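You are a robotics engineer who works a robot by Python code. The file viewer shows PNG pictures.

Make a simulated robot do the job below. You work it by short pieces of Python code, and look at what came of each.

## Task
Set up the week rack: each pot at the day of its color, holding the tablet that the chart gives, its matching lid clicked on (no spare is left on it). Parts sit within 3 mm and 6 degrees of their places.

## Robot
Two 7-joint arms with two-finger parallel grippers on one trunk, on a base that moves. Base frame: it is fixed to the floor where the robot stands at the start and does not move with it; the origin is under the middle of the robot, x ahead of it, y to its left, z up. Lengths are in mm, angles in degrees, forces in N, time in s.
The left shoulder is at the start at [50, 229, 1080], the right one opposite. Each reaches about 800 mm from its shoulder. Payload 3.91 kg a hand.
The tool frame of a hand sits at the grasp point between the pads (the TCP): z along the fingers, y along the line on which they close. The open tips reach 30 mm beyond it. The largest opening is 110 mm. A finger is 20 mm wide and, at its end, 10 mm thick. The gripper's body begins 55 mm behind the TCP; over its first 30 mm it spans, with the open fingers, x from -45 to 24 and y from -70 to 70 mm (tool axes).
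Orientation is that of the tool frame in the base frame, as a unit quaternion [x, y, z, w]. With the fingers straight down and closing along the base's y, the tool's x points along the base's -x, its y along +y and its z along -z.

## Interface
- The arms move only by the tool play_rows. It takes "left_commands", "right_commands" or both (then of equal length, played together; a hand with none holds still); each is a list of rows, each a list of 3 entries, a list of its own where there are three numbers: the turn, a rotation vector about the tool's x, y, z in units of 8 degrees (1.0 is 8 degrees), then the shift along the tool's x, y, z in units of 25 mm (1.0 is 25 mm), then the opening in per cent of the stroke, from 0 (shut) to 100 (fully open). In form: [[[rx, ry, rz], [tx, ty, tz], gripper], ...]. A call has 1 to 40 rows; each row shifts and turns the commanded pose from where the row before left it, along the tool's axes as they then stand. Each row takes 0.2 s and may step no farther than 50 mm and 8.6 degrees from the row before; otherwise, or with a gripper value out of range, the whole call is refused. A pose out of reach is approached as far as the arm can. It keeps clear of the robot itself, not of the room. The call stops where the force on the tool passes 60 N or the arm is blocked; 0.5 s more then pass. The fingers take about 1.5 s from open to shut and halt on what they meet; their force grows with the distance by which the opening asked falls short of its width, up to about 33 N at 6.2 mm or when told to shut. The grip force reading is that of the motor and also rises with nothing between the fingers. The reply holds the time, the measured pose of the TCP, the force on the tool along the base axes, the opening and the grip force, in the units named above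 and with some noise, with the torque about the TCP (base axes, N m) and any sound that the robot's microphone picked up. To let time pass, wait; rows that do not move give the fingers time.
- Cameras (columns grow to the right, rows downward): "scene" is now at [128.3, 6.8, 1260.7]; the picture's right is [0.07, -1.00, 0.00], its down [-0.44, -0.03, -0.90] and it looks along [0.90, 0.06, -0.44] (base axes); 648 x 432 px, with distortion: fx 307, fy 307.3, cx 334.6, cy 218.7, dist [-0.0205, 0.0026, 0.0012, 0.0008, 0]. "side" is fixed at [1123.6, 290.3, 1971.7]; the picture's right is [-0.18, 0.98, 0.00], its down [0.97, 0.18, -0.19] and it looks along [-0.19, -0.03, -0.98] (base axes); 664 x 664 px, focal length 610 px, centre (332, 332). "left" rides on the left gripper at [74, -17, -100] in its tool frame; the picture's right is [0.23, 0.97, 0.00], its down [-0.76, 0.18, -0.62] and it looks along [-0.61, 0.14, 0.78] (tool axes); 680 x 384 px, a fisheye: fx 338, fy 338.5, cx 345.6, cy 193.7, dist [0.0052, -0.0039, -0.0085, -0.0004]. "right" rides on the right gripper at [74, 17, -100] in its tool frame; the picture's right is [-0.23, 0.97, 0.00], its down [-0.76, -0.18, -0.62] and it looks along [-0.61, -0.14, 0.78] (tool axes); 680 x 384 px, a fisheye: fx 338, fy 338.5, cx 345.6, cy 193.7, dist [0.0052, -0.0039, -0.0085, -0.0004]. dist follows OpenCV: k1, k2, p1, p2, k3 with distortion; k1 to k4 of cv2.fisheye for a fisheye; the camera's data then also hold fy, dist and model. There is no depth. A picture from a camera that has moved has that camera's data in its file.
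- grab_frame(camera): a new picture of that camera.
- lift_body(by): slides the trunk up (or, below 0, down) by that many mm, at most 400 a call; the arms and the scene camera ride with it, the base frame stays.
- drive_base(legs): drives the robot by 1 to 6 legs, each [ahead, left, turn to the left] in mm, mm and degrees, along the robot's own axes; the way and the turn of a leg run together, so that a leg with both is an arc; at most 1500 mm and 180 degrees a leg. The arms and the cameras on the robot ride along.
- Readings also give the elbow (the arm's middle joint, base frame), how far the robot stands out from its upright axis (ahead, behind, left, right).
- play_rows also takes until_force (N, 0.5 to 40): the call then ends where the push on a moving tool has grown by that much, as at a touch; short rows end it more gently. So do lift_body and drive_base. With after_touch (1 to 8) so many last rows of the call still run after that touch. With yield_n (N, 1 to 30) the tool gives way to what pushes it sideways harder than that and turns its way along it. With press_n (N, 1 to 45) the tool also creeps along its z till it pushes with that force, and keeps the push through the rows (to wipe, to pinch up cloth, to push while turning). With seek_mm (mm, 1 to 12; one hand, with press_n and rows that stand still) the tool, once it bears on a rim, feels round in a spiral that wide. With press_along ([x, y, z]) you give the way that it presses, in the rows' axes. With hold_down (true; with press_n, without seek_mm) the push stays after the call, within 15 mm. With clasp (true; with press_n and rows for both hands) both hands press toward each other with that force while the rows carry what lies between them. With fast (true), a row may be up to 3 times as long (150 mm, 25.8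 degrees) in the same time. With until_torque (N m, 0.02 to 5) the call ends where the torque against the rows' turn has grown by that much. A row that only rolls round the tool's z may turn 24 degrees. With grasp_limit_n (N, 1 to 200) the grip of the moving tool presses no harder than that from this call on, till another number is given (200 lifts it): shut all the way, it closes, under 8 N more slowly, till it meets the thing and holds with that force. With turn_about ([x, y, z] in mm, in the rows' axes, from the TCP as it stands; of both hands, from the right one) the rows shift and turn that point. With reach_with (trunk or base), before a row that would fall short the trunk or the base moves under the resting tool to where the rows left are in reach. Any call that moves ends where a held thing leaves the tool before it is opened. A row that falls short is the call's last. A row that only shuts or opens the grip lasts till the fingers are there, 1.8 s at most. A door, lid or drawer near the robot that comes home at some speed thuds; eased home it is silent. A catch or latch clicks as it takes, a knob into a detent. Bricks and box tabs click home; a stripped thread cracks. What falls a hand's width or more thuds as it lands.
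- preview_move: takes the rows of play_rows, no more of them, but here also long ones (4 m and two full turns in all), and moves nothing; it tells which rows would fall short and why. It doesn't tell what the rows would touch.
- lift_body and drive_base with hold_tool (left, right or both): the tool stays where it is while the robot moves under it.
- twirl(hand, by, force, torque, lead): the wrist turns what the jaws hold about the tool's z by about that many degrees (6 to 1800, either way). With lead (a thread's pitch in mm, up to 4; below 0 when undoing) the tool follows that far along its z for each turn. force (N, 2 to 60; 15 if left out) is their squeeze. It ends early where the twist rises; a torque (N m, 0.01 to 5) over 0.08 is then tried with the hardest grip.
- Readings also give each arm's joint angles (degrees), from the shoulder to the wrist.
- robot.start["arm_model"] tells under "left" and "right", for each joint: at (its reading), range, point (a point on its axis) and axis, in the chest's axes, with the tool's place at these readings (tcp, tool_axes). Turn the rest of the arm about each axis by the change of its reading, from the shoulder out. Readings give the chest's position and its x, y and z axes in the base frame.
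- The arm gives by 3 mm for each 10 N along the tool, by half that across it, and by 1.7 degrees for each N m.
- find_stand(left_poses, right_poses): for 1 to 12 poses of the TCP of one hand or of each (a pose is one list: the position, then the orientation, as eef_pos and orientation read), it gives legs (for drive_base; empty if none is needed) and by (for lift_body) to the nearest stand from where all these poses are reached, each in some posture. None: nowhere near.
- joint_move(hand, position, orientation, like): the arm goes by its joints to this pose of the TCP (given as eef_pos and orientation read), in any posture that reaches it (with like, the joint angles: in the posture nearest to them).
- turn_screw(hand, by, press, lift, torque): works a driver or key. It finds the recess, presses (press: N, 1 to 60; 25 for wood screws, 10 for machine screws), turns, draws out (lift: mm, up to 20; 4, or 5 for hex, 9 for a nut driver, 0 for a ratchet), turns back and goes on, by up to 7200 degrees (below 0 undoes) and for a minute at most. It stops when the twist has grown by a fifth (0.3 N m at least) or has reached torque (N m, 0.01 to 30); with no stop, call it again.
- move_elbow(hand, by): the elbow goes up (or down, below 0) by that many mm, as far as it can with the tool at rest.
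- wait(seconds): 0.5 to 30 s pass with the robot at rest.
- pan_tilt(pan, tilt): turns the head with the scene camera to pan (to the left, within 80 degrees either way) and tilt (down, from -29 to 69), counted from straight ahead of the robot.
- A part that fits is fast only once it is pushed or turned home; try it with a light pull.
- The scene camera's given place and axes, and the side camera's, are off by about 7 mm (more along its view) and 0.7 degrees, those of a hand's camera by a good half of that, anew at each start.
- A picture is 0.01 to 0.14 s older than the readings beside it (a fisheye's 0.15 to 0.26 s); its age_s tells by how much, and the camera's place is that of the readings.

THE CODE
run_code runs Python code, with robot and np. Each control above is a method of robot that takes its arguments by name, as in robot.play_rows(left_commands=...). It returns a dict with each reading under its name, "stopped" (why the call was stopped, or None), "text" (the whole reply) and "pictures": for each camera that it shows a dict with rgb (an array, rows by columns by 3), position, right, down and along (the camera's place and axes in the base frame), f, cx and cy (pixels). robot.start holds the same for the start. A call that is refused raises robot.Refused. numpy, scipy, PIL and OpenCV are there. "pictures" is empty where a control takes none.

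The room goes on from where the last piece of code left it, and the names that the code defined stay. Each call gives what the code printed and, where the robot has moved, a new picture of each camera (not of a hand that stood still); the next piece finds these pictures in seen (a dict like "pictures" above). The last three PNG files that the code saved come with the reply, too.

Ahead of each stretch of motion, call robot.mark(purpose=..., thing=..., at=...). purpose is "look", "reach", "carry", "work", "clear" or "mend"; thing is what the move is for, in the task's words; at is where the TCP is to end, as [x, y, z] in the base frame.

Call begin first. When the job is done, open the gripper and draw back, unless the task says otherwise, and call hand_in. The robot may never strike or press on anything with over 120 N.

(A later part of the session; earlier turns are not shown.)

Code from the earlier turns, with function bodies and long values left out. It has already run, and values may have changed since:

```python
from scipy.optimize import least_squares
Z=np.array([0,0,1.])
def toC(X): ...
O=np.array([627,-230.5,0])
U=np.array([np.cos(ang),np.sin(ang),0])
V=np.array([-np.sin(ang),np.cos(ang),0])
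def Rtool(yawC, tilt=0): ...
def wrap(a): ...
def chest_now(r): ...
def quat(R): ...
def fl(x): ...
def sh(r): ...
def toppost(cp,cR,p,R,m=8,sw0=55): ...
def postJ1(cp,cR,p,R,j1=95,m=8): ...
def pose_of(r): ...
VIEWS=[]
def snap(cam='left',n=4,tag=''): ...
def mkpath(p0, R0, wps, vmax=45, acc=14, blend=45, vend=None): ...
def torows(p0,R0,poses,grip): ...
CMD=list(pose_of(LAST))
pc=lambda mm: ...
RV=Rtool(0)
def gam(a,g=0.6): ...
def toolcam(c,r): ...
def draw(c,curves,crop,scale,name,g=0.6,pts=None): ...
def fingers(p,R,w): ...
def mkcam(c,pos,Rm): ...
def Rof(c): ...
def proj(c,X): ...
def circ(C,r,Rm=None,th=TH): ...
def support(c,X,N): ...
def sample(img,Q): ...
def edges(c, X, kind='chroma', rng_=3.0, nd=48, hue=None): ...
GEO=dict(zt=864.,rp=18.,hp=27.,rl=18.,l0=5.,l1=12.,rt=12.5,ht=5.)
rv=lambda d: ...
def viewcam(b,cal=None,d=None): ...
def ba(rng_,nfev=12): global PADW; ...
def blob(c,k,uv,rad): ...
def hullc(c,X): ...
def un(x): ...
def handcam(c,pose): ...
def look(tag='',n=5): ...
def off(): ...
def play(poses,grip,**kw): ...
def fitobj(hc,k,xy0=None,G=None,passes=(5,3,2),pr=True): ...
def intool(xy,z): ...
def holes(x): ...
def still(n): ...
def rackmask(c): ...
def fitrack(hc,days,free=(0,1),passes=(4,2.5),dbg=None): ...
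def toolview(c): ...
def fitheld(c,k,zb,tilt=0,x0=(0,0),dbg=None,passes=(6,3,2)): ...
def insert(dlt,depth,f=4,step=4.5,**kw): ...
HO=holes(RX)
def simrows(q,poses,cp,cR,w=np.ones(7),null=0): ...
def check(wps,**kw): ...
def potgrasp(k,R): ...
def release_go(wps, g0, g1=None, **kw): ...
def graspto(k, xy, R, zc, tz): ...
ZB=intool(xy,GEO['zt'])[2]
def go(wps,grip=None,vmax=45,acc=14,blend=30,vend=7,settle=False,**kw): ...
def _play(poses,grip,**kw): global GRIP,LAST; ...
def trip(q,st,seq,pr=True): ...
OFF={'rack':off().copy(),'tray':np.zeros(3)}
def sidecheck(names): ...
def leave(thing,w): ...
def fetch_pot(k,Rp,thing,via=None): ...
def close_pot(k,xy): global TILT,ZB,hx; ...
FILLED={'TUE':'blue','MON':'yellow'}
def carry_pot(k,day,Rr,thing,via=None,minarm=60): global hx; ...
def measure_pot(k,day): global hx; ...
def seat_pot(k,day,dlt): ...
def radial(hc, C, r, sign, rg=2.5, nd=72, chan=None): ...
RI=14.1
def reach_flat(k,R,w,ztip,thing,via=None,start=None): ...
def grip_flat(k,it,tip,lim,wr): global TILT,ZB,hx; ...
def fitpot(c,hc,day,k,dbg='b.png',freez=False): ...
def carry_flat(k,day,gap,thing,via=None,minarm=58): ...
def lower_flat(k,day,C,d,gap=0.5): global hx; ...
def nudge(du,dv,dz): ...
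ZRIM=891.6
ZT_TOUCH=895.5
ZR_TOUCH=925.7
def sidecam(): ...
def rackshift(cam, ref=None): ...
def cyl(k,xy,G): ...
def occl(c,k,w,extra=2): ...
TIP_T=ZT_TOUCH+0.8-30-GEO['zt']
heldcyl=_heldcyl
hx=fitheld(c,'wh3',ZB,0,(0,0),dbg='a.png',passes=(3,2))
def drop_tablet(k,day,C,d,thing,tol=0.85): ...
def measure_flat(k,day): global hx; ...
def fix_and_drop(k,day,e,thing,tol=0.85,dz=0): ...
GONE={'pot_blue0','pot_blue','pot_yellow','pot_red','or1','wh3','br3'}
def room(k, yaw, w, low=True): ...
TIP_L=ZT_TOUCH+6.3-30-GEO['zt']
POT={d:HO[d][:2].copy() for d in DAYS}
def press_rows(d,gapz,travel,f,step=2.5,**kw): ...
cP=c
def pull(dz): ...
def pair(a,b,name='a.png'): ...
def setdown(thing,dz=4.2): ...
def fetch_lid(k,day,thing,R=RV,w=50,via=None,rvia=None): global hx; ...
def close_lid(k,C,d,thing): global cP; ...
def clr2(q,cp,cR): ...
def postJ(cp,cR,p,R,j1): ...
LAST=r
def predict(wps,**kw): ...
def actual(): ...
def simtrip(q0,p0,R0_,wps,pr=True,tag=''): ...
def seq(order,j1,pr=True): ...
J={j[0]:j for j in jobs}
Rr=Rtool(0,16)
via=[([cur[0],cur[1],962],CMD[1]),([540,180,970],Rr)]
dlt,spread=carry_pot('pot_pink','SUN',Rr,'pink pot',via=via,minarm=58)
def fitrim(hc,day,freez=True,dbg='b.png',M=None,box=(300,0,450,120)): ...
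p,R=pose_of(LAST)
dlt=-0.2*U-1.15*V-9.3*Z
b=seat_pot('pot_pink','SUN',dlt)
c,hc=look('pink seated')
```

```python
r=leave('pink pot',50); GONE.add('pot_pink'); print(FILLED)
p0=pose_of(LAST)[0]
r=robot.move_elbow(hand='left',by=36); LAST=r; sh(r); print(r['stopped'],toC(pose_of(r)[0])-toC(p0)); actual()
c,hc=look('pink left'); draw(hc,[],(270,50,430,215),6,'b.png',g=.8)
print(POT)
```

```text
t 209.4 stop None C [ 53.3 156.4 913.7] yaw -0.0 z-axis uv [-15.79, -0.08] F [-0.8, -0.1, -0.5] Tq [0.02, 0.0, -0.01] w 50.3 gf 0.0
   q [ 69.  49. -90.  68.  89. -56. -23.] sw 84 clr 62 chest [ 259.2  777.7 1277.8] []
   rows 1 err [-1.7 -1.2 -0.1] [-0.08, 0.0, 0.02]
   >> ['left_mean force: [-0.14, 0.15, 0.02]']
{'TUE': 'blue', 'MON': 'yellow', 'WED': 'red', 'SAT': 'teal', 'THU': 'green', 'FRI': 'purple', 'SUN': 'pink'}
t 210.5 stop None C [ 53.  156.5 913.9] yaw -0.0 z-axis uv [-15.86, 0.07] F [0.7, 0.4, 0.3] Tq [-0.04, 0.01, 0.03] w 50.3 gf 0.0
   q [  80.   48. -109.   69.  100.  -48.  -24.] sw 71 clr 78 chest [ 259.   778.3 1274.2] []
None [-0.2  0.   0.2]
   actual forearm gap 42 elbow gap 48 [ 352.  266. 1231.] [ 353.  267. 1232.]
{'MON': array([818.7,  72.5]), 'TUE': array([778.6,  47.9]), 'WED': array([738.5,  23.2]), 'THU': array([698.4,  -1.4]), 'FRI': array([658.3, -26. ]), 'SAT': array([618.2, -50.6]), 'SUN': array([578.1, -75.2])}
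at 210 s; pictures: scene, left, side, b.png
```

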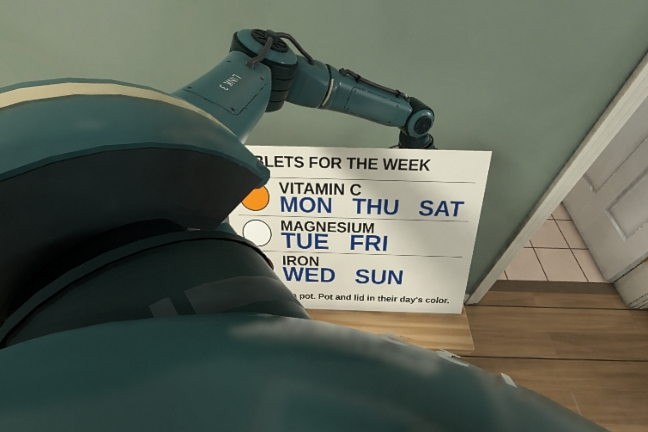

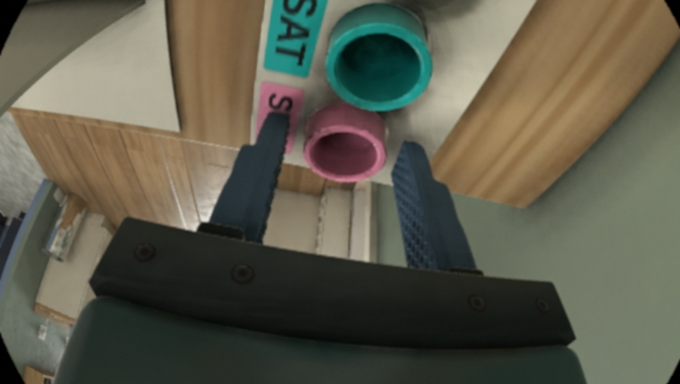

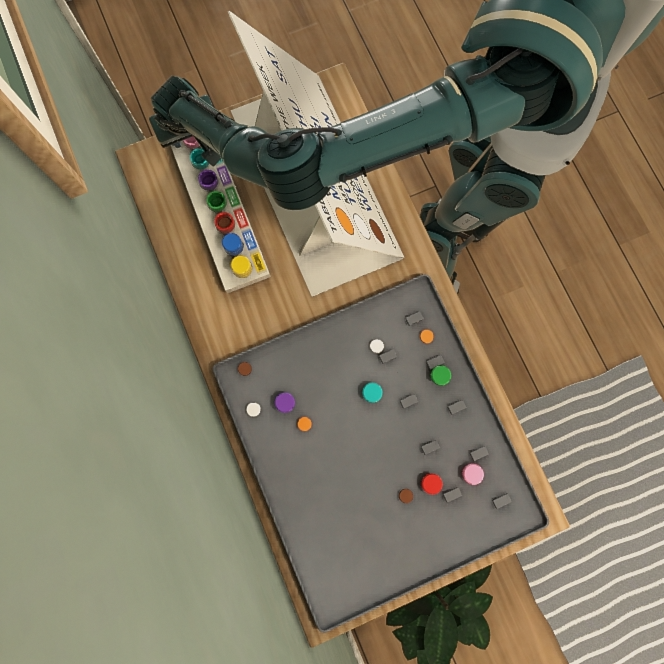

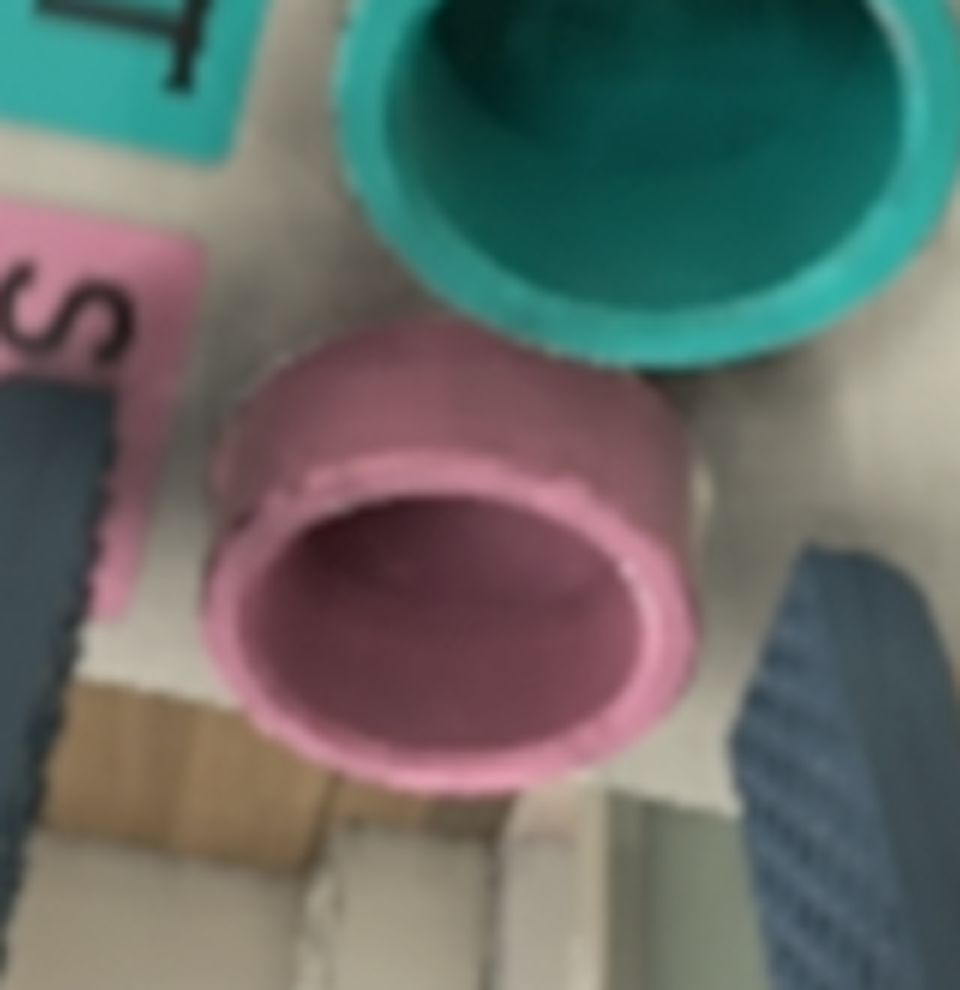

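```python
print(TIP_L,TIP_T,ZT_TOUCH,ZR_TOUCH,GONE)
for k,w in (('lid_red',50),('lid_pink',48),('lid_green',48),('lid_teal',50),('lid_purple',50),('br2',40),('or2',40),('or3',40),('wh1',38)):
    print(k,[(y,room(k,y,w)) for y in (-60,-45,-35,-20,0,20,40,60,75,90)])
cp,cR=chest_now(LAST)
order=[J[k] for k in ['lid_red','br2','lid_pink','or3','lid_teal','wh1','lid_purple','or2','lid_green']]
seq(order,80)
```

```text
8.552043855221768 3.0520438552217684 895.5 925.7 {'lid_blue', 'pot_red', 'lid_yellow', 'br3', 'pot_green', 'pot_yellow', 'pot_blue0', 'wh3', 'or1', 'pot_blue', 'pot_purple', 'pot_teal', 'pot_pink'}
lid_red [(-60, 'rib7:0'), (-45, 'rib7:0'), (-35, 'rib7:0'), (-20, 'br2:1'), (0, 'br2:2'), (20, 'br2:1'), (40, 'br2:10'), (60, 'rib5:14'), (75, 'rib7:7'), (90, 'rib7:1')]
lid_pink [(-60, 'rib6:14'), (-45, 'rib6:21'), (-35, 'rib7:17'), (-20, 'rib7:10'), (0, 'rib7:0'), (20, 'rib6:0'), (40, 'rib6:0'), (60, 'rib6:0'), (75, 'rib6:0'), (90, 'rib6:1')]
lid_green [(-60, 'rib2:0'), (-45, 'rib2:0'), (-35, 'rib2:1'), (-20, 'rib2:6'), (0, 'rib2:10'), (20, 'rib2:2'), (40, 'rib2:0'), (60, 'rib2:0'), (75, 'rib2:0'), (90, 'rib2:0')]
lid_teal [(-60, 'rib3:14'), (-45, 'rib3:15'), (-35, 'rib3:15'), (-20, 'rib3:15'), (0, 'rib3:23'), (20, 'rib1:21'), (40, 'rib1:20'), (60, 'rib1:20'), (75, 'rib1:22'), (90, 'rib3:29')]
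lid_purple [(-60, 'or2:3'), (-45, 'or2:4'), (-35, 'or2:9'), (-20, 'wh2:11'), (0, 'wh2:10'), (20, 'wh2:13'), (40, 'wh2:24'), (60, 'or2:17'), (75, 'or2:8'), (90, 'or2:3')]
br2 [(-60, 'lid_red:16'), (-45, 'lid_red:8'), (-35, 'lid_red:4'), (-20, 'lid_red:0'), (0, 'lid_red:2'), (20, 'lid_red:0'), (40, 'lid_red:5'), (60, 'lid_red:15'), (75, 'lid_red:21'), (90, 'lid_red:27')]
or2 [(-60, 'lid_purple:2'), (-45, 'lid_purple:2'), (-35, 'lid_purple:5'), (-20, 'lid_purple:12'), (0, 'lid_purple:21'), (20, 'lid_purple:28'), (40, 'lid_purple:20'), (60, 'lid_purple:11'), (75, 'lid_purple:5'), (90, 'lid_purple:2')]
or3 [(-60, 'rib0:0'), (-45, 'rib0:3'), (-35, 'rib0:6'), (-20, 'rib0:12'), (0, 'rib0:22'), (20, 'rib0:17'), (40, 'rib0:9'), (60, 'rib0:0'), (75, 'rib0:0'), (90, 'rib0:1')]
wh1 [(-60, 'rib1:0'), (-45, 'rib1:0'), (-35, 'rib1:0'), (-20, 'rib1:0'), (0, 'rib1:9'), (20, 'rib1:9'), (40, 'rib1:3'), (60, 'rib1:0'), (75, 'rib1:0'), (90, 'rib1:0')]
start [  80.   48. -108.   69.  100.  -49.  -24.]
lid_red    out rows 25 q [ 104.  134. -125.   54.   97.  -64.  -60.] marg 10(j2) fore 48 elb 54 hand 28 wall 73 err 0.1
     WED back rows 21 q [  84.   69. -113.   85.   90.  -62.  -25.] marg 10(j2) fore 52 elb 71 hand 33 wall 71 err 0.0
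br2        out rows 20 q [ 112.  124. -130.   39.   99.  -67. -124.] marg 17(j3) fore 58 elb 77 hand 32 wall 71 err 0.0
     SUN back rows 24 q [  81.   37. -107.   57.   96.  -67.  -21.] marg 18(j2) fore 40 elb 44 hand 29 wall 73 err 0.1
lid_pink   out rows 25 q [ 100.  146. -122.   62.   94.  -63. -158.] marg 0(j2) fore 48 elb 52 hand 32 wall 73 err 0.1
     SUN back rows 25 q [  82.   37. -110.   57.   98.  -66.  -22.] marg 0(j2) fore 43 elb 49 hand 29 wall 72 err 0.1
or3        out rows 22 q [  81.  147. -133.  123.   66.  -47.  -58.] marg 0(j2) fore 51 elb 57 hand 32 wall 73 err 0.1
     SAT back rows 21 q [  79.   47. -104.   67.   92.  -67.  -20.] marg 0(j2) fore 45 elb 47 hand 31 wall 72 err 0.1
lid_teal   out rows 19 q [  87.  130. -126.   95.   88.  -52.  -76.] marg 14(j2) fore 52 elb 54 hand 32 wall 73 err 0.0
     SAT back rows 19 q [  79.   47. -104.   67.   92.  -67.  -20.] marg 14(j2) fore 45 elb 46 hand 31 wall 72 err 0.0
wh1        out rows 19 q [  83.  130. -127.  113.   75.  -50.  -45.] marg 13(j2) fore 52 elb 53 hand 32 wall 73 err 0.1
     FRI back rows 18 q [  80.   55. -105.   75.   90.  -66.  -20.] marg 12(j2) fore 49 elb 53 hand 33 wall 72 err 0.1
lid_purple out rows 16 q [  86.   99. -129.   65.  112.  -52.  -83.] marg 18(j3) fore 55 elb 59 hand 35 wall 43 err 0.1
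     FRI back rows 16 q [  80.   55. -105.   75.   90.  -66.  -20.] marg 22(j3) fore 49 elb 53 hand 33 wall 43 err 0.1
or2        out rows 17 q [  92.  104. -134.   62.  112.  -54.  -91.] marg 13(j3) fore 55 elb 59 hand 35 wall 60 err 0.0
     THU back rows 16 q [  80.   62. -106.   81.   89.  -65.  -22.] marg 19(j3) fore 50 elb 58 hand 34 wall 60 err 0.1
lid_green  out rows 20 q [  78.  147. -131.  110.   83.  -42.  -79.] marg 0(j2) fore 56 elb 64 hand 32 wall 72 err 0.1
     THU back rows 20 q [ 75.  63. -99.  81.  86. -67. -22.] marg 0(j2) fore 45 elb 49 hand 34 wall 72 err 0.1
at 210 s; pictures: none, as the robot has not moved
```

```python
OFF['tray']=-1.0*U-0.4*V; OFF['rack']=-1.2*U-0.8*V
R60=Rtool(60,0)
c,hc,xy,it=reach_flat('lid_red',R60,50,12.5,'red lid',via=[([560,190,968],Rtool(15,0))]); actual()
assert abs(it[0])<5 and abs(it[1])<5 and LAST['left_ft_force'][2]<3
c,hc=grip_flat('lid_red',it,TIP_L+.2,28,(33,36.5)); hx[1]=0.15; GONE.add('lid_red')
```

```text
plan rows 24 end q [ 103.  135. -123.   55.   96.  -66.  -60.] margin 10(j2) arm clr min 84 end 309 hand-chart 28 wall 73 err 0.1
t 216.1 stop None C [827.5 304.4 907.1] yaw 60.0 z-axis uv [0.0, 0.0] F [0.1, 0.2, -0.5] Tq [-0.01, -0.01, 0.0] w 50.3 gf 0.1
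   q [ 103.  135. -123.   56.   96.  -65.  -59.] sw 73 clr 312 chest [ 259.3  778.2 1277.6] []
   rows 26 err [-1.4  1.8  1.4] [0.0, 0.0, -0.03]
  fit lid_red [828.5 300.5] moved [ 0.6 -1.8] n 45 rms 0.40 dr 0.33 st 22
  in tool [-2.9  2.9 43.9]
   actual forearm gap 276 elbow gap 312 [ 676.  533. 1221.] [ 676.  532. 1220.]
t 217.6 stop None C [826.3 299.5 903.1] yaw 60.0 z-axis uv [0.0, 0.0] F [-0.1, -0.1, 0.2] Tq [0.01, 0.03, 0.0] w 34.4 gf 26.3
   q [ 104.  134. -124.   54.   96.  -65.  -60.] sw 73 clr 309 chest [ 259.4  778.3 1277.6] []
   rows 3 err [-3.6  0.8  2.5] [0.0, 0.0, -0.03]
  held lid_red [0.57, 0.66] dr 0.27 rms 0.29 n 41 st 23
  ZB 39.9
at 218 s; pictures: scene, left, side, a.png
```

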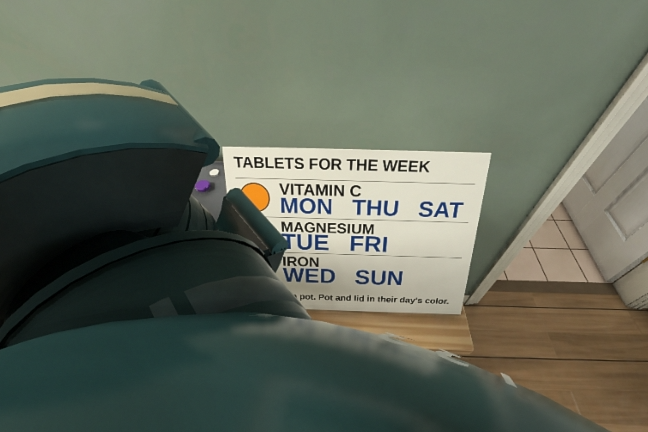

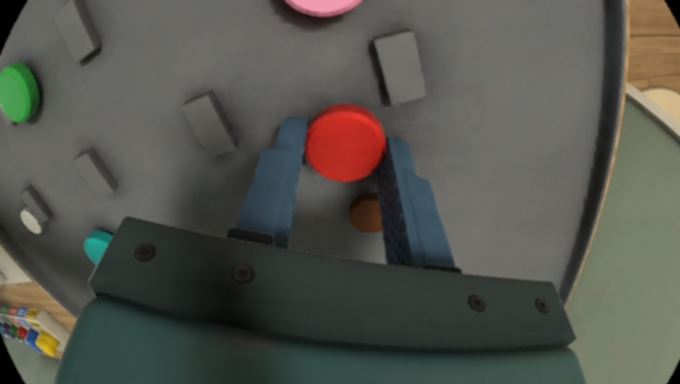

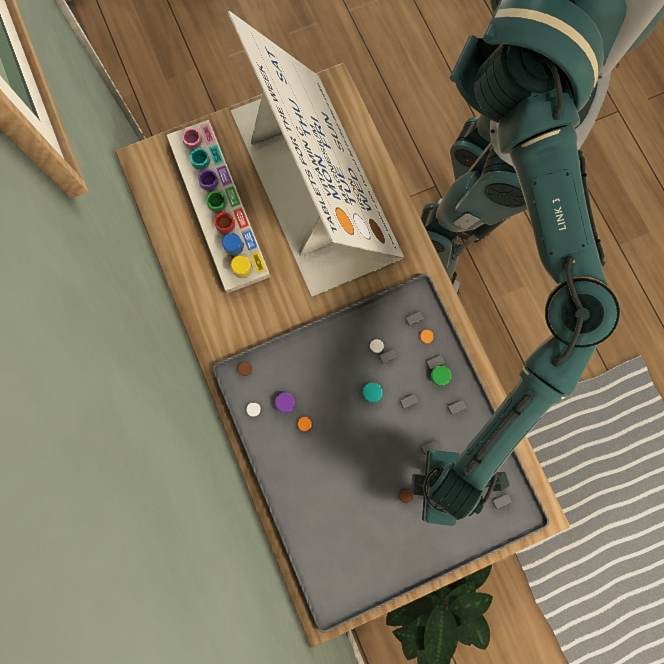

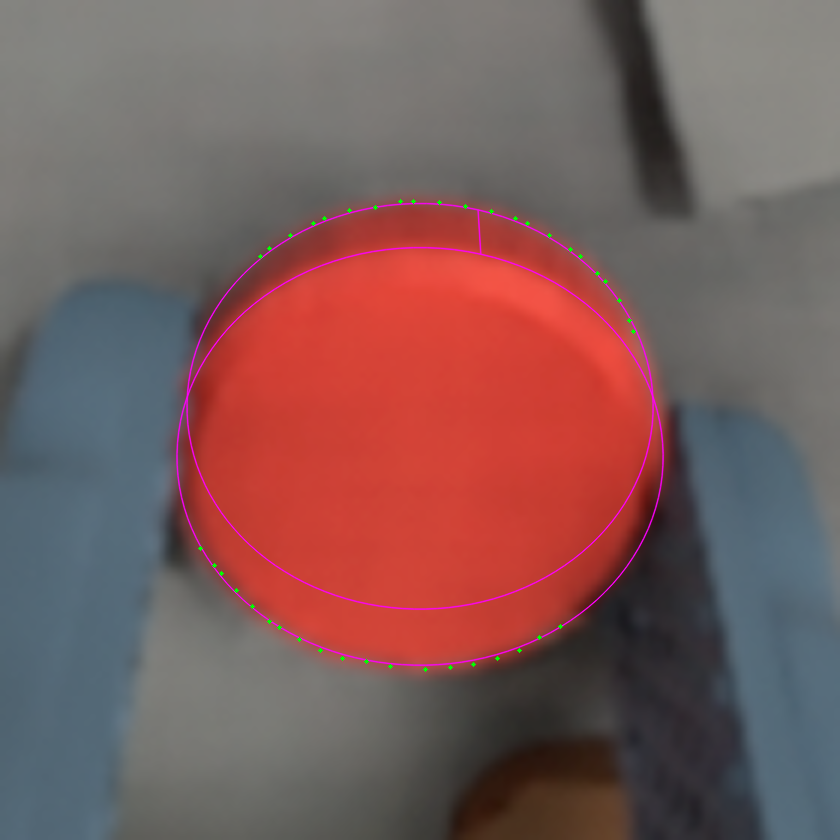

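```python
ZB=38.9; hx=np.array([1.1,0.15])
cur=toC(CMD[0]); via=[([cur[0],cur[1],957],CMD[1]),([560,190,968],Rtool(15,0))]
c,hc,C,d=carry_flat('lid_red','WED',13,'red lid',via=via); actual()
def heldfree(c,k):
    tv=toolview(c); x=np.r_[hx,ZB]
    for rg in (3,2):
        N,Q,st,_,_=edges(tv,heldcyl(k,x[:2],x[2],0),'bright' if k[:2]=='wh' else 'chroma',rg,72)
        a=np.degrees(np.arctan2(N[:,1],N[:,0])); m=(np.abs(wrap(a+80))<58)|(np.abs(wrap(a-103))<48); m&=st>.3*np.median(st[m]); N,Q=N[m],Q[m]
        s=least_squares(lambda y:support(tv,heldcyl(k,y[:2],y[2],0),N)[1]-(N*Q).sum(1),x,loss='soft_l1',f_scale=.3); x=s.x
    print('  held free',np.round(x,2).tolist(),'rms %.2f'%np.sqrt(np.mean(s.fun**2))); return x
xf=heldfree(c,'lid_red'); Cf=fitpot(c,hc,'WED','lid_red',dbg=None,freez=True)
for dd in ('THU',): fitrim(hc,dd,True,dbg=None)
for v in VIEWS[-60:]:
    pass
print([ (i,v.get('tag') or v['c'].get('tag')) for i,v in enumerate(VIEWS) if 'lid' in str(v.get('tag') or v['c'].get('tag'))])
```

```text
plan rows 20 end q [  86.   69. -115.   86.   91.  -61.  -24.] margin 11(j2) arm clr min 92 end 92 hand-chart 36 wall 71 err 0.1
t 222.2 stop None C [231.6 149.6 942.7] yaw 0.1 z-axis uv [-0.14, -0.08] F [-0.7, 0.5, 0.0] Tq [-0.01, 0.0, 0.01] w 34.4 gf 26.1
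   q [  87.   70. -113.   87.   90.  -64.  -24.] sw 71 clr 99 chest [ 259.4  778.3 1277.8] []
   rows 22 err [-2.  -0.6 -0.8] [-0.08, -0.14, -0.13]
  held lid_red [1.0, 0.11] dr 0.36 rms 0.64 n 37 st 20
  slip [-0.1 -0. ]
  pot WED [233.63, 150.32, 891.6] vs hole [0.1 1.1] [(24, -0.04, 0.27), (11, -0.15, 0.13)]
  pot-part [1.04, 0.9, -12.2]
   actual forearm gap 63 elbow gap 83 [ 470.  279. 1264.] [ 470.  281. 1261.]
  held free [1.84, -0.04, 37.42] rms 0.49
  pot WED [235.11, 150.66, 895.49] vs hole [1.5 1.4] [(23, 0.0, 0.22), (12, -0.14, 0.08)]
  rim THU [186.21, 152.0, 889.46] vs hole [-0.3  1. ] [(49, -0.04, 0.5), (34, 0.02, 0.28)]
[(38, 'at lid_yellow'), (39, 'hold lid_yellow'), (40, 'lid_yellow over MON'), (43, 'at lid_blue'), (44, 'hold lid_blue'), (45, 'lid_blue over TUE'), (46, 'lid_blue pressed'), (47, 'lid_blue pulled'), (69, 'at lid_red'), (70, 'hold lid_red'), (71, 'lid_red over WED')]
at 222 s; pictures: scene, left, side, a.png, b.png
```

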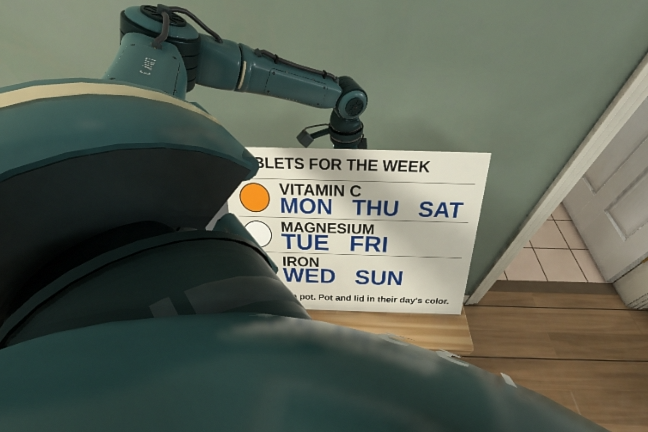

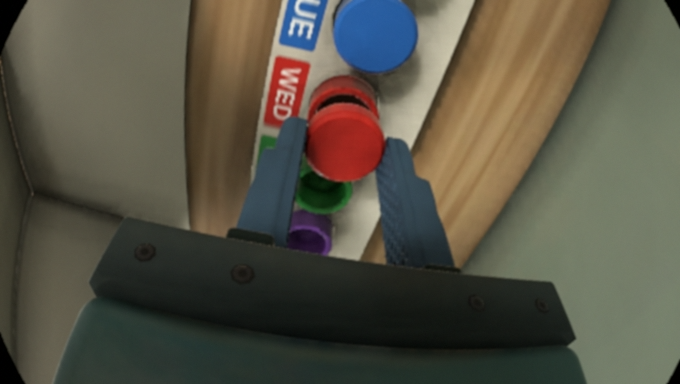

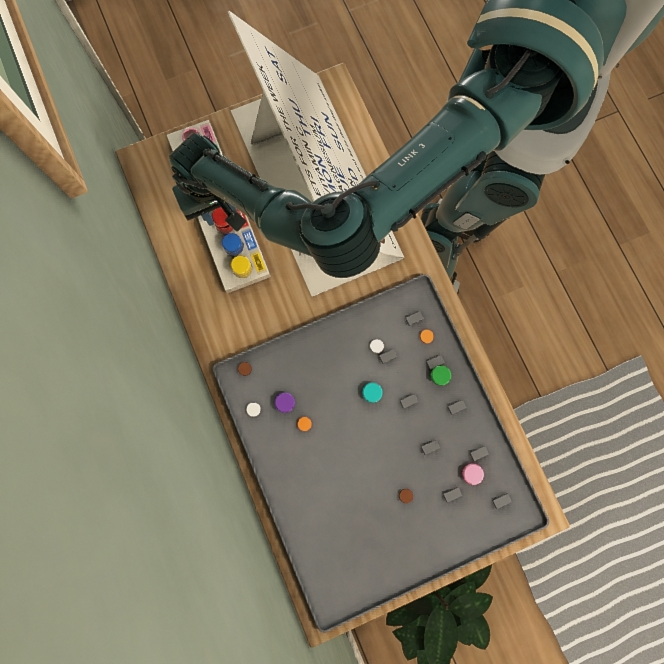

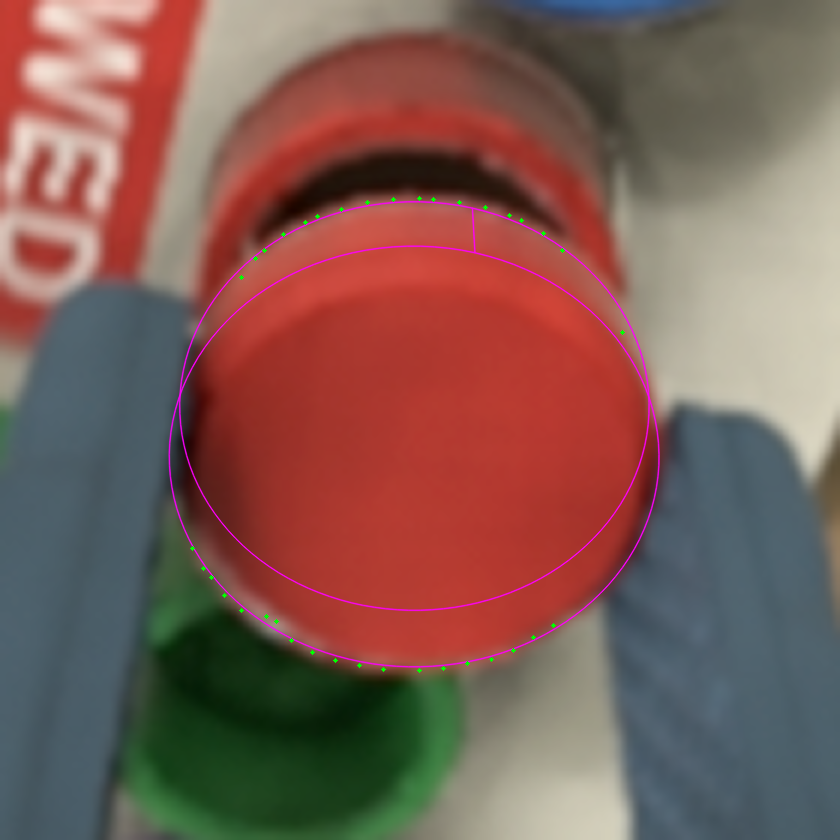

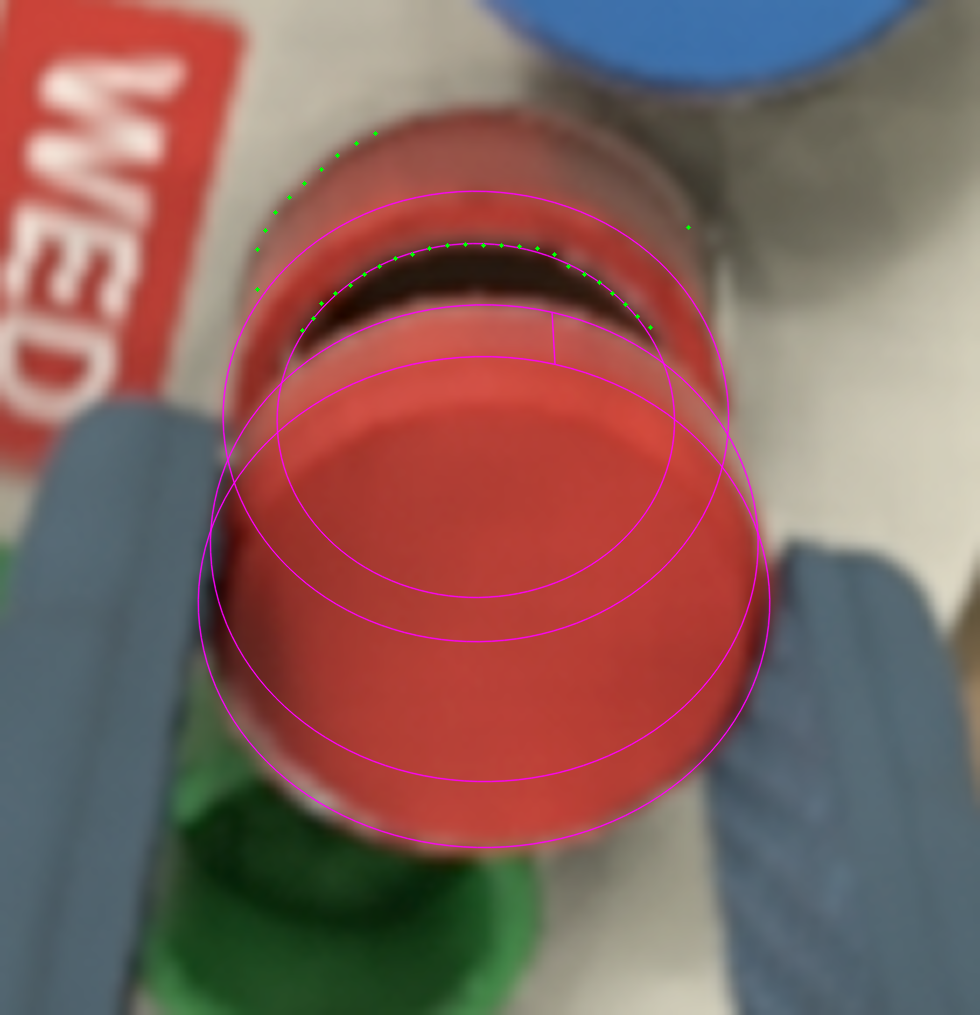

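```python
def close_lid(k,C,d,thing,up=5.0):
    global cP,DZ
    robot.mark(purpose='work',thing=thing,at=fl(np.r_[C[:2],926.5]))
    zr=.5*(pose_of(LAST)[0][2]+CMD[0][2]-0.3); ZC=ZR_TOUCH+(ZB+GEO['zt']-ZT_TOUCH)
    r=press_rows(d,ZC-zr,11,14)
    cP,hc=look(k+' pressed'); zh=pose_of(LAST)[0][2]; print('  sunk %.1f'%(ZC-zh))
    if 'snap' not in str(r.get('heard')): print('  NO SNAP'); draw(hc,[],(275,60,415,205),7,'a.png',g=.7); return False
    dz=zh+0.4+up-CMD[0][2]; r=pull(dz); c,hc=look(k+' pulled'); pair(cP,c); DZ=pose_of(LAST)[0][2]-zh; print('  raised %.1f'%DZ); return True
ok=close_lid('lid_red',C,0.9*U+0.35*V,'red lid'); actual()
```

```text
t 223.9 stop None C [232.2 149.  926.8] yaw 0.3 z-axis uv [0.04, -0.25] F [2.1, 0.3, 11.0] Tq [0.04, -0.08, -0.02] w 34.4 gf 26.0
   q [  85.   69. -113.   86.   90.  -62.  -24.] sw 70 clr 90 chest [ 259.8  780.4 1277.4] [('heard', 'snap')]
   rows 7 err [-2.4 -1.5  4.9] [-0.25, 0.04, -0.27]
   >> ['heard: snap']
  sunk 5.5
t 224.8 stop None C [231.7 150.1 932.5] yaw 0.1 z-axis uv [0.11, -0.03] F [0.0, -0.6, -0.4] Tq [-0.03, -0.01, -0.02] w 34.4 gf 25.0
   q [  85.   70. -113.   86.   90.  -63.  -24.] sw 70 clr 93 chest [ 259.1  778.8 1277.1] []
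   rows 4 err [-2.9 -0.5  0.3] [-0.03, 0.11, -0.13]
  raised 5.7
   actual forearm gap 57 elbow gap 77 [ 467.  278. 1259.] [ 466.  276. 1260.]
at 225 s; pictures: scene, left, side, a.png
```

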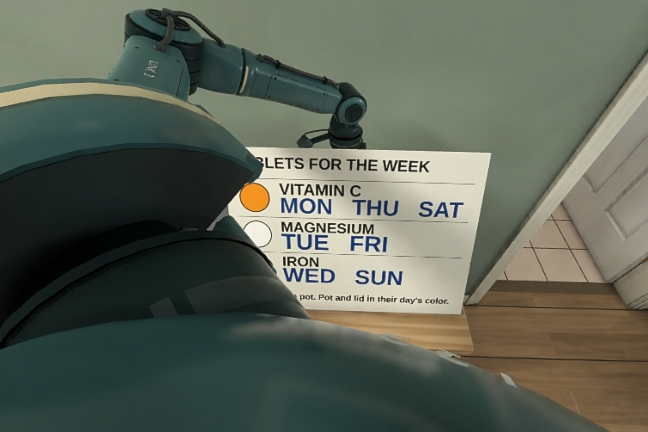

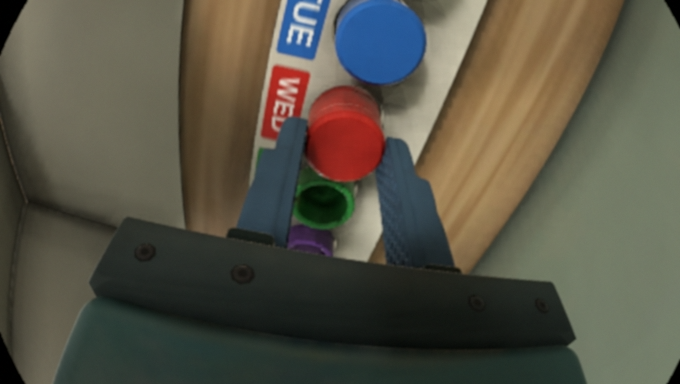

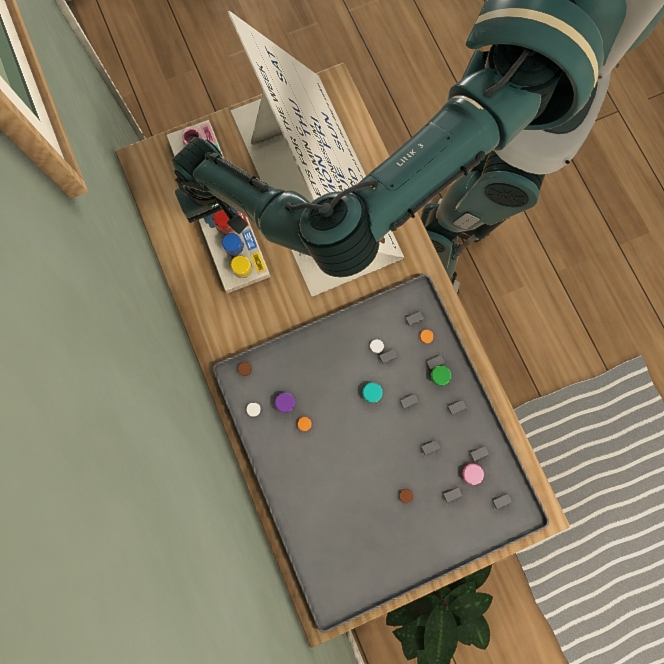

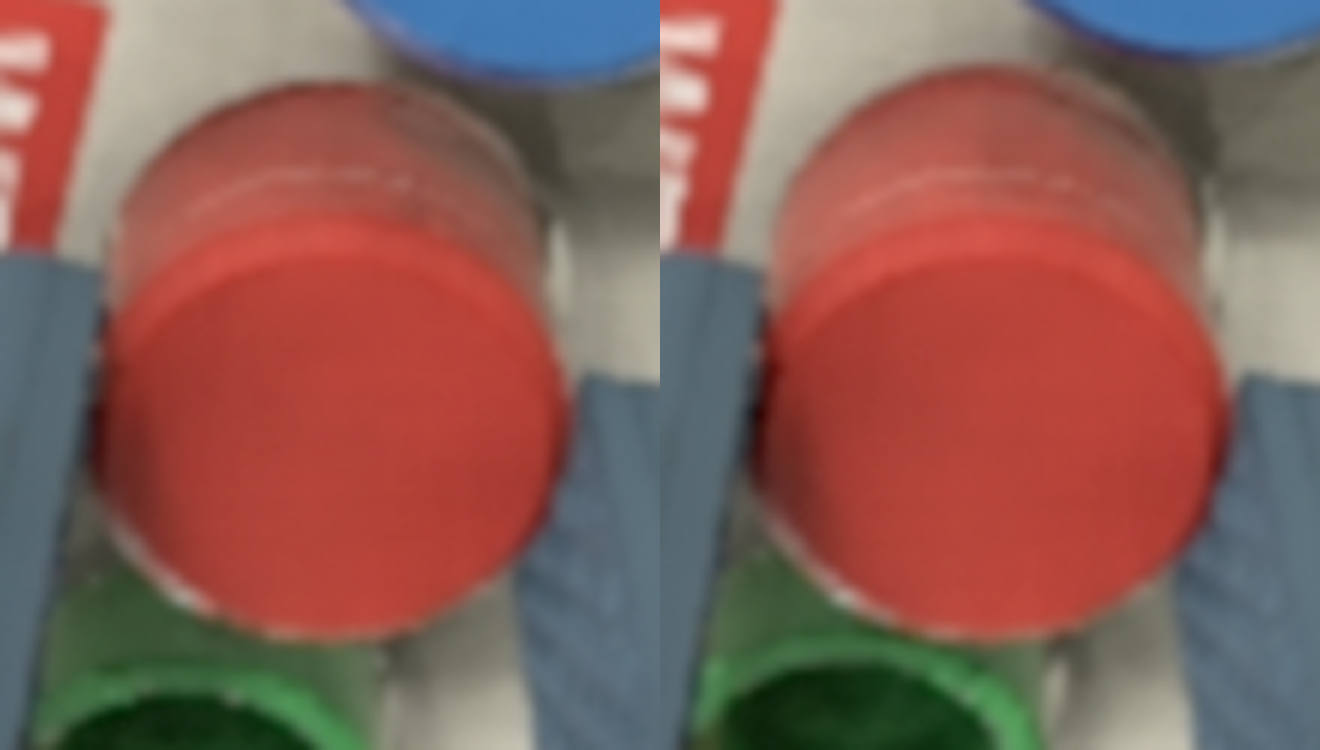

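```python
r=setdown('red lid',5.0)
c,hc=look('red done'); draw(hc,[],(290,60,420,200),6,'b.png',g=.7)
c,hc,xy,it=reach_flat('br2',RV,40,7,'brown tablet'); actual()
```

```text
t 225.7 stop None C [231.9 150.  926.4] yaw 0.1 z-axis uv [0.11, -0.03] F [1.4, 0.5, 0.4] Tq [0.02, -0.02, -0.07] w 48.4 gf 0.1
   q [  85.   69. -113.   86.   90.  -62.  -24.] sw 70 clr 90 chest [ 259.   778.8 1277.1] []
   rows 3 err [-2.7 -0.6 -0.8] [-0.03, 0.11, -0.13]
  plan rows 19 end q [ 113.  123. -131.   37.  100.  -67. -125.] margin 16(j3) arm clr min 97 end 276 hand-chart 38 wall 72 err 0.1
t 230.1 stop None C [828.4 250.5 899.9] yaw 0.1 z-axis uv [0.11, -0.03] F [-0.1, 0.6, 0.7] Tq [-0.04, 0.03, -0.01] w 40.6 gf 0.0
   q [ 112.  124. -130.   39.   99.  -67. -124.] sw 74 clr 279 chest [ 259.5  779.6 1274.5] []
   rows 21 err [-1.7  0.4  1. ] [-0.03, 0.11, -0.13]
  fit br2 [827.4 250.4] moved [-1.2 -1.5] n 47 rms 0.42 dr -0.12 st 11
  in tool [-1.   0.1 36.7]
   actual forearm gap 243 elbow gap 256 [ 657.  471. 1203.] [ 657.  472. 1200.]
at 230 s; pictures: scene, left, side, b.png, a.png
```

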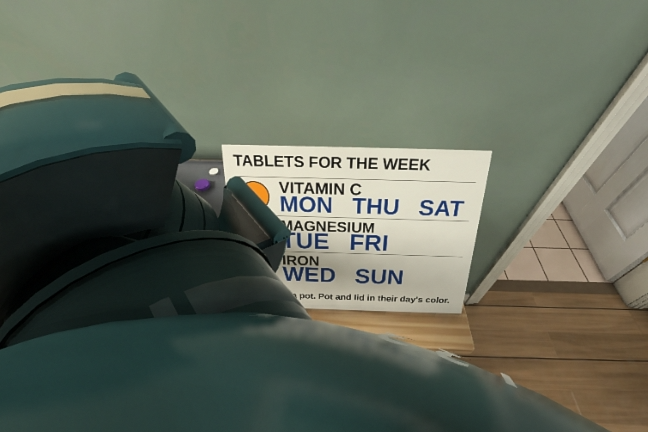

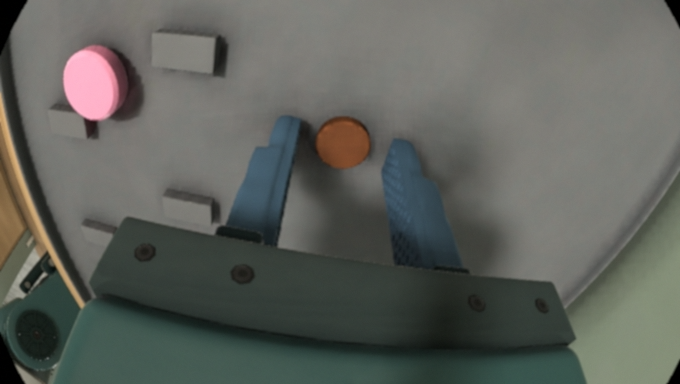

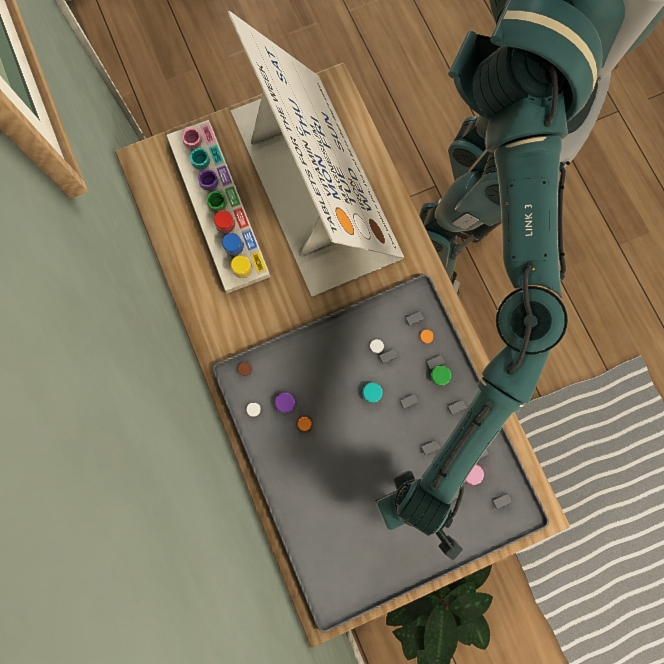

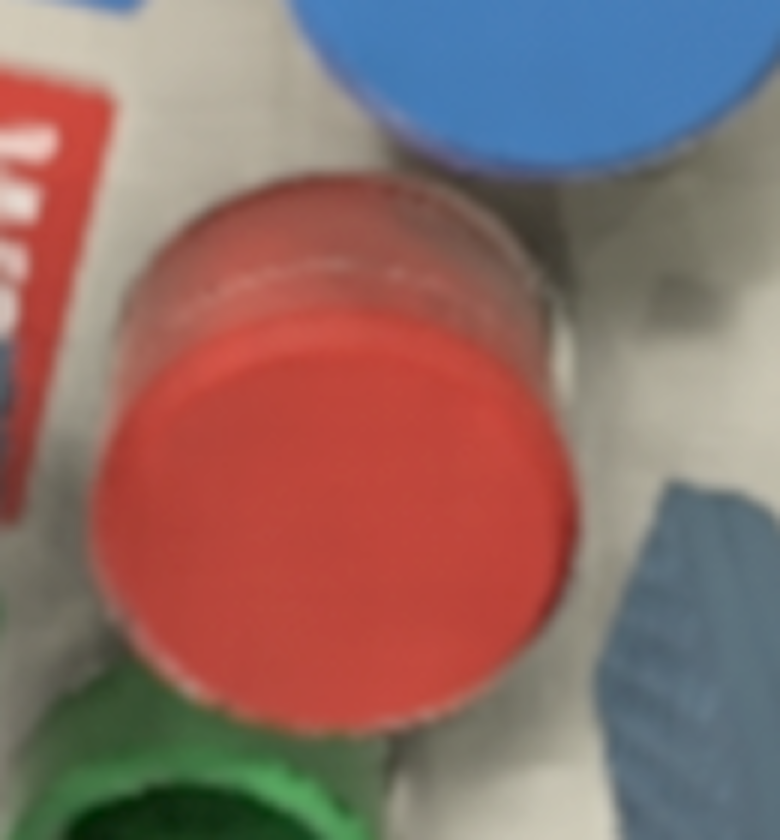

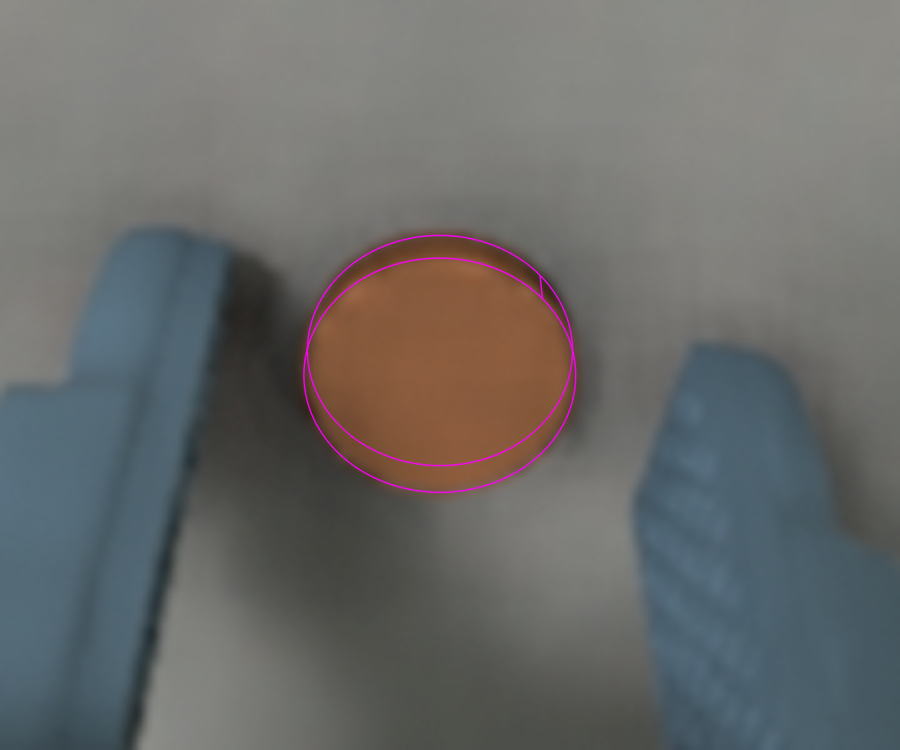

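```python
c,hc=grip_flat('br2',it,TIP_T+.2,10,(22,26)); hx[1]=0.15; GONE.add('br2')
cur=toC(CMD[0]); h=toC(np.r_[POT['SUN'],ZRIM+9]-RV@[hx[0],hx[1],ZB]-OFF['rack'])
kk=predict([([cur[0],cur[1],955],CMD[1]),([455,149,968],RV),([h[0],h[1],966],RV),(h,RV),(h-[0,0,9],RV)],blend=28,vend=7)
print(LAST['left_ft_force'],toC(OFF['rack']+O))
```

```text
t 232.1 stop None C [825.9 250.9 895.5] yaw 0.1 z-axis uv [0.11, -0.03] F [-0.1, -0.1, -0.3] Tq [-0.01, 0.01, -0.02] w 24.2 gf 6.0
   q [ 112.  124. -130.   40.   99.  -67. -124.] sw 74 clr 280 chest [ 259.5  779.6 1274.5] []
   rows 3 err [-3.1  0.9  0. ] [-0.03, 0.11, -0.13]
  held br2 [0.79, -0.15] dr -0.69 rms 0.63 n 34 st 8
  ZB 32.3
  plan rows 24 end q [  81.   38. -108.   58.   97.  -67.  -21.] margin 19(j2) arm clr min 78 end 78 hand-chart 29 wall 72 err 0.1
   forearm gap min 42 end 42 | elbow gap min 47 end 47 | elbow end [ 297.  277. 1230.]
[-0.1, -0.1, -0.3] [-2.  -0.6 -0.8]
at 232 s; pictures: scene, left, side, a.png
```

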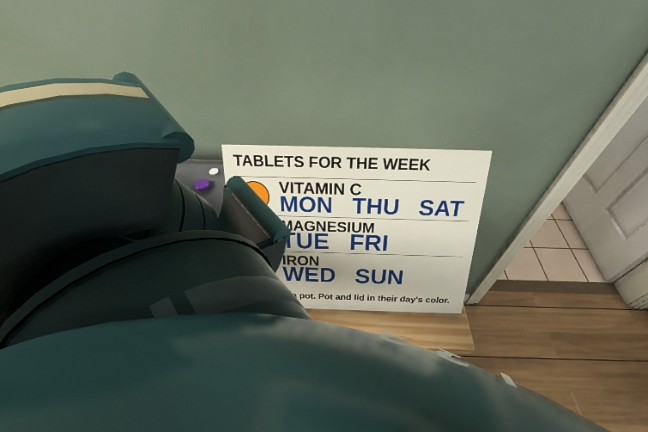

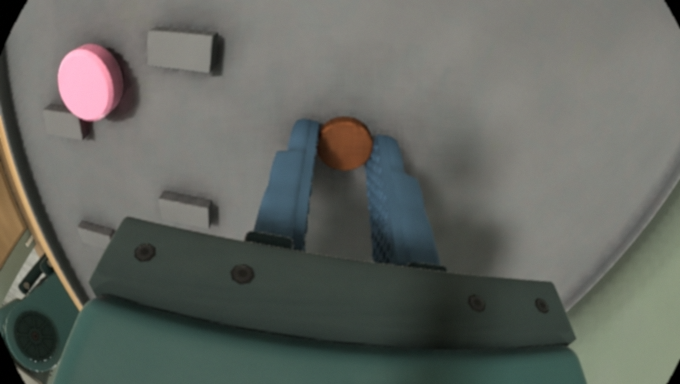

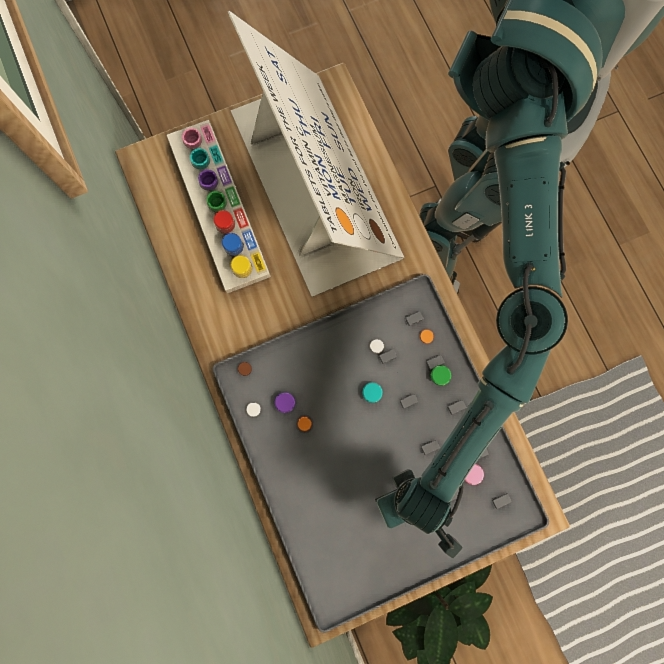

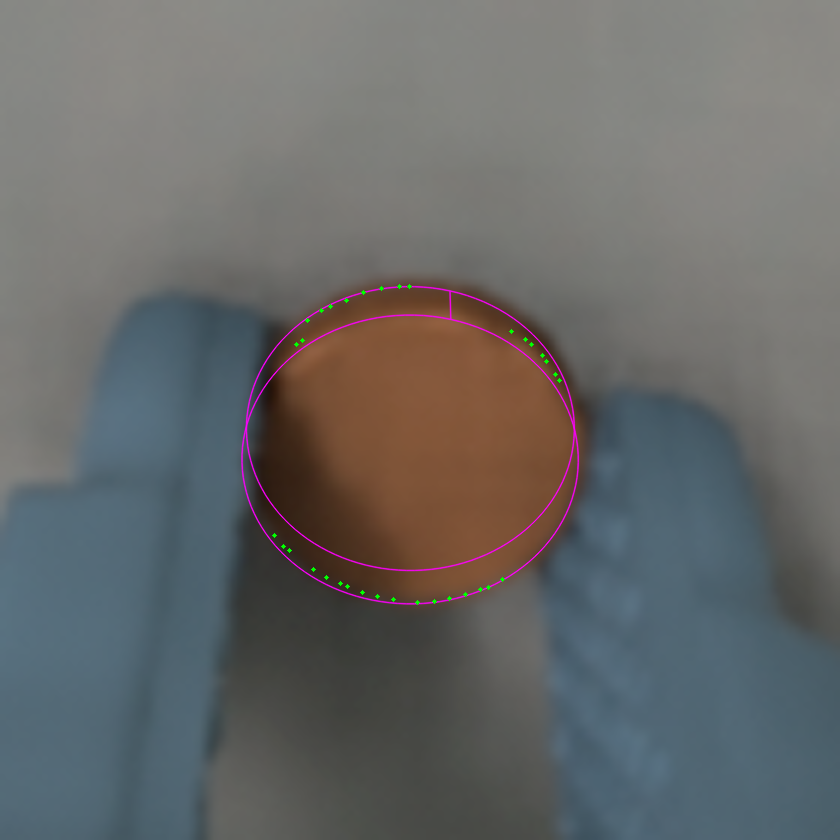

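```python
ZB=32.9; hx=np.array([0.8,0.15])
c,hc,C,d=carry_flat('br2','SUN',8.5,'brown tablet'); actual()
```

```text
plan rows 24 end q [  81.   38. -108.   58.   97.  -67.  -21.] margin 19(j2) arm clr min 79 end 79 hand-chart 29 wall 72 err 0.1
t 237.5 stop None C [ 44.6 156.4 932.5] yaw 0.1 z-axis uv [0.11, -0.03] F [0.1, 0.6, 0.1] Tq [-0.02, -0.02, 0.01] w 24.2 gf 9.5
   q [  82.   38. -107.   58.   96.  -68.  -21.] sw 74 clr 84 chest [ 258.9  780.  1279.7] []
   rows 26 err [-2.1 -0.6 -1.3] [-0.03, 0.11, -0.13]
  held br2 [1.2, -0.32] dr -0.36 rms 0.70 n 24 st 6
  slip [ 0.4 -0.5]
  pot SUN [48.2, 156.79, 891.6] vs hole [2.7 0.5] [(26, 0.02, 0.33), (2, 0.14, 0.03), (28, -0.04, 0.08)]
  pot-part [2.54, 0.52, -8.0]
   actual forearm gap 48 elbow gap 54 [ 297.  277. 1236.] [ 298.  274. 1234.]
at 238 s; pictures: scene, left, side, a.png, b.png
```

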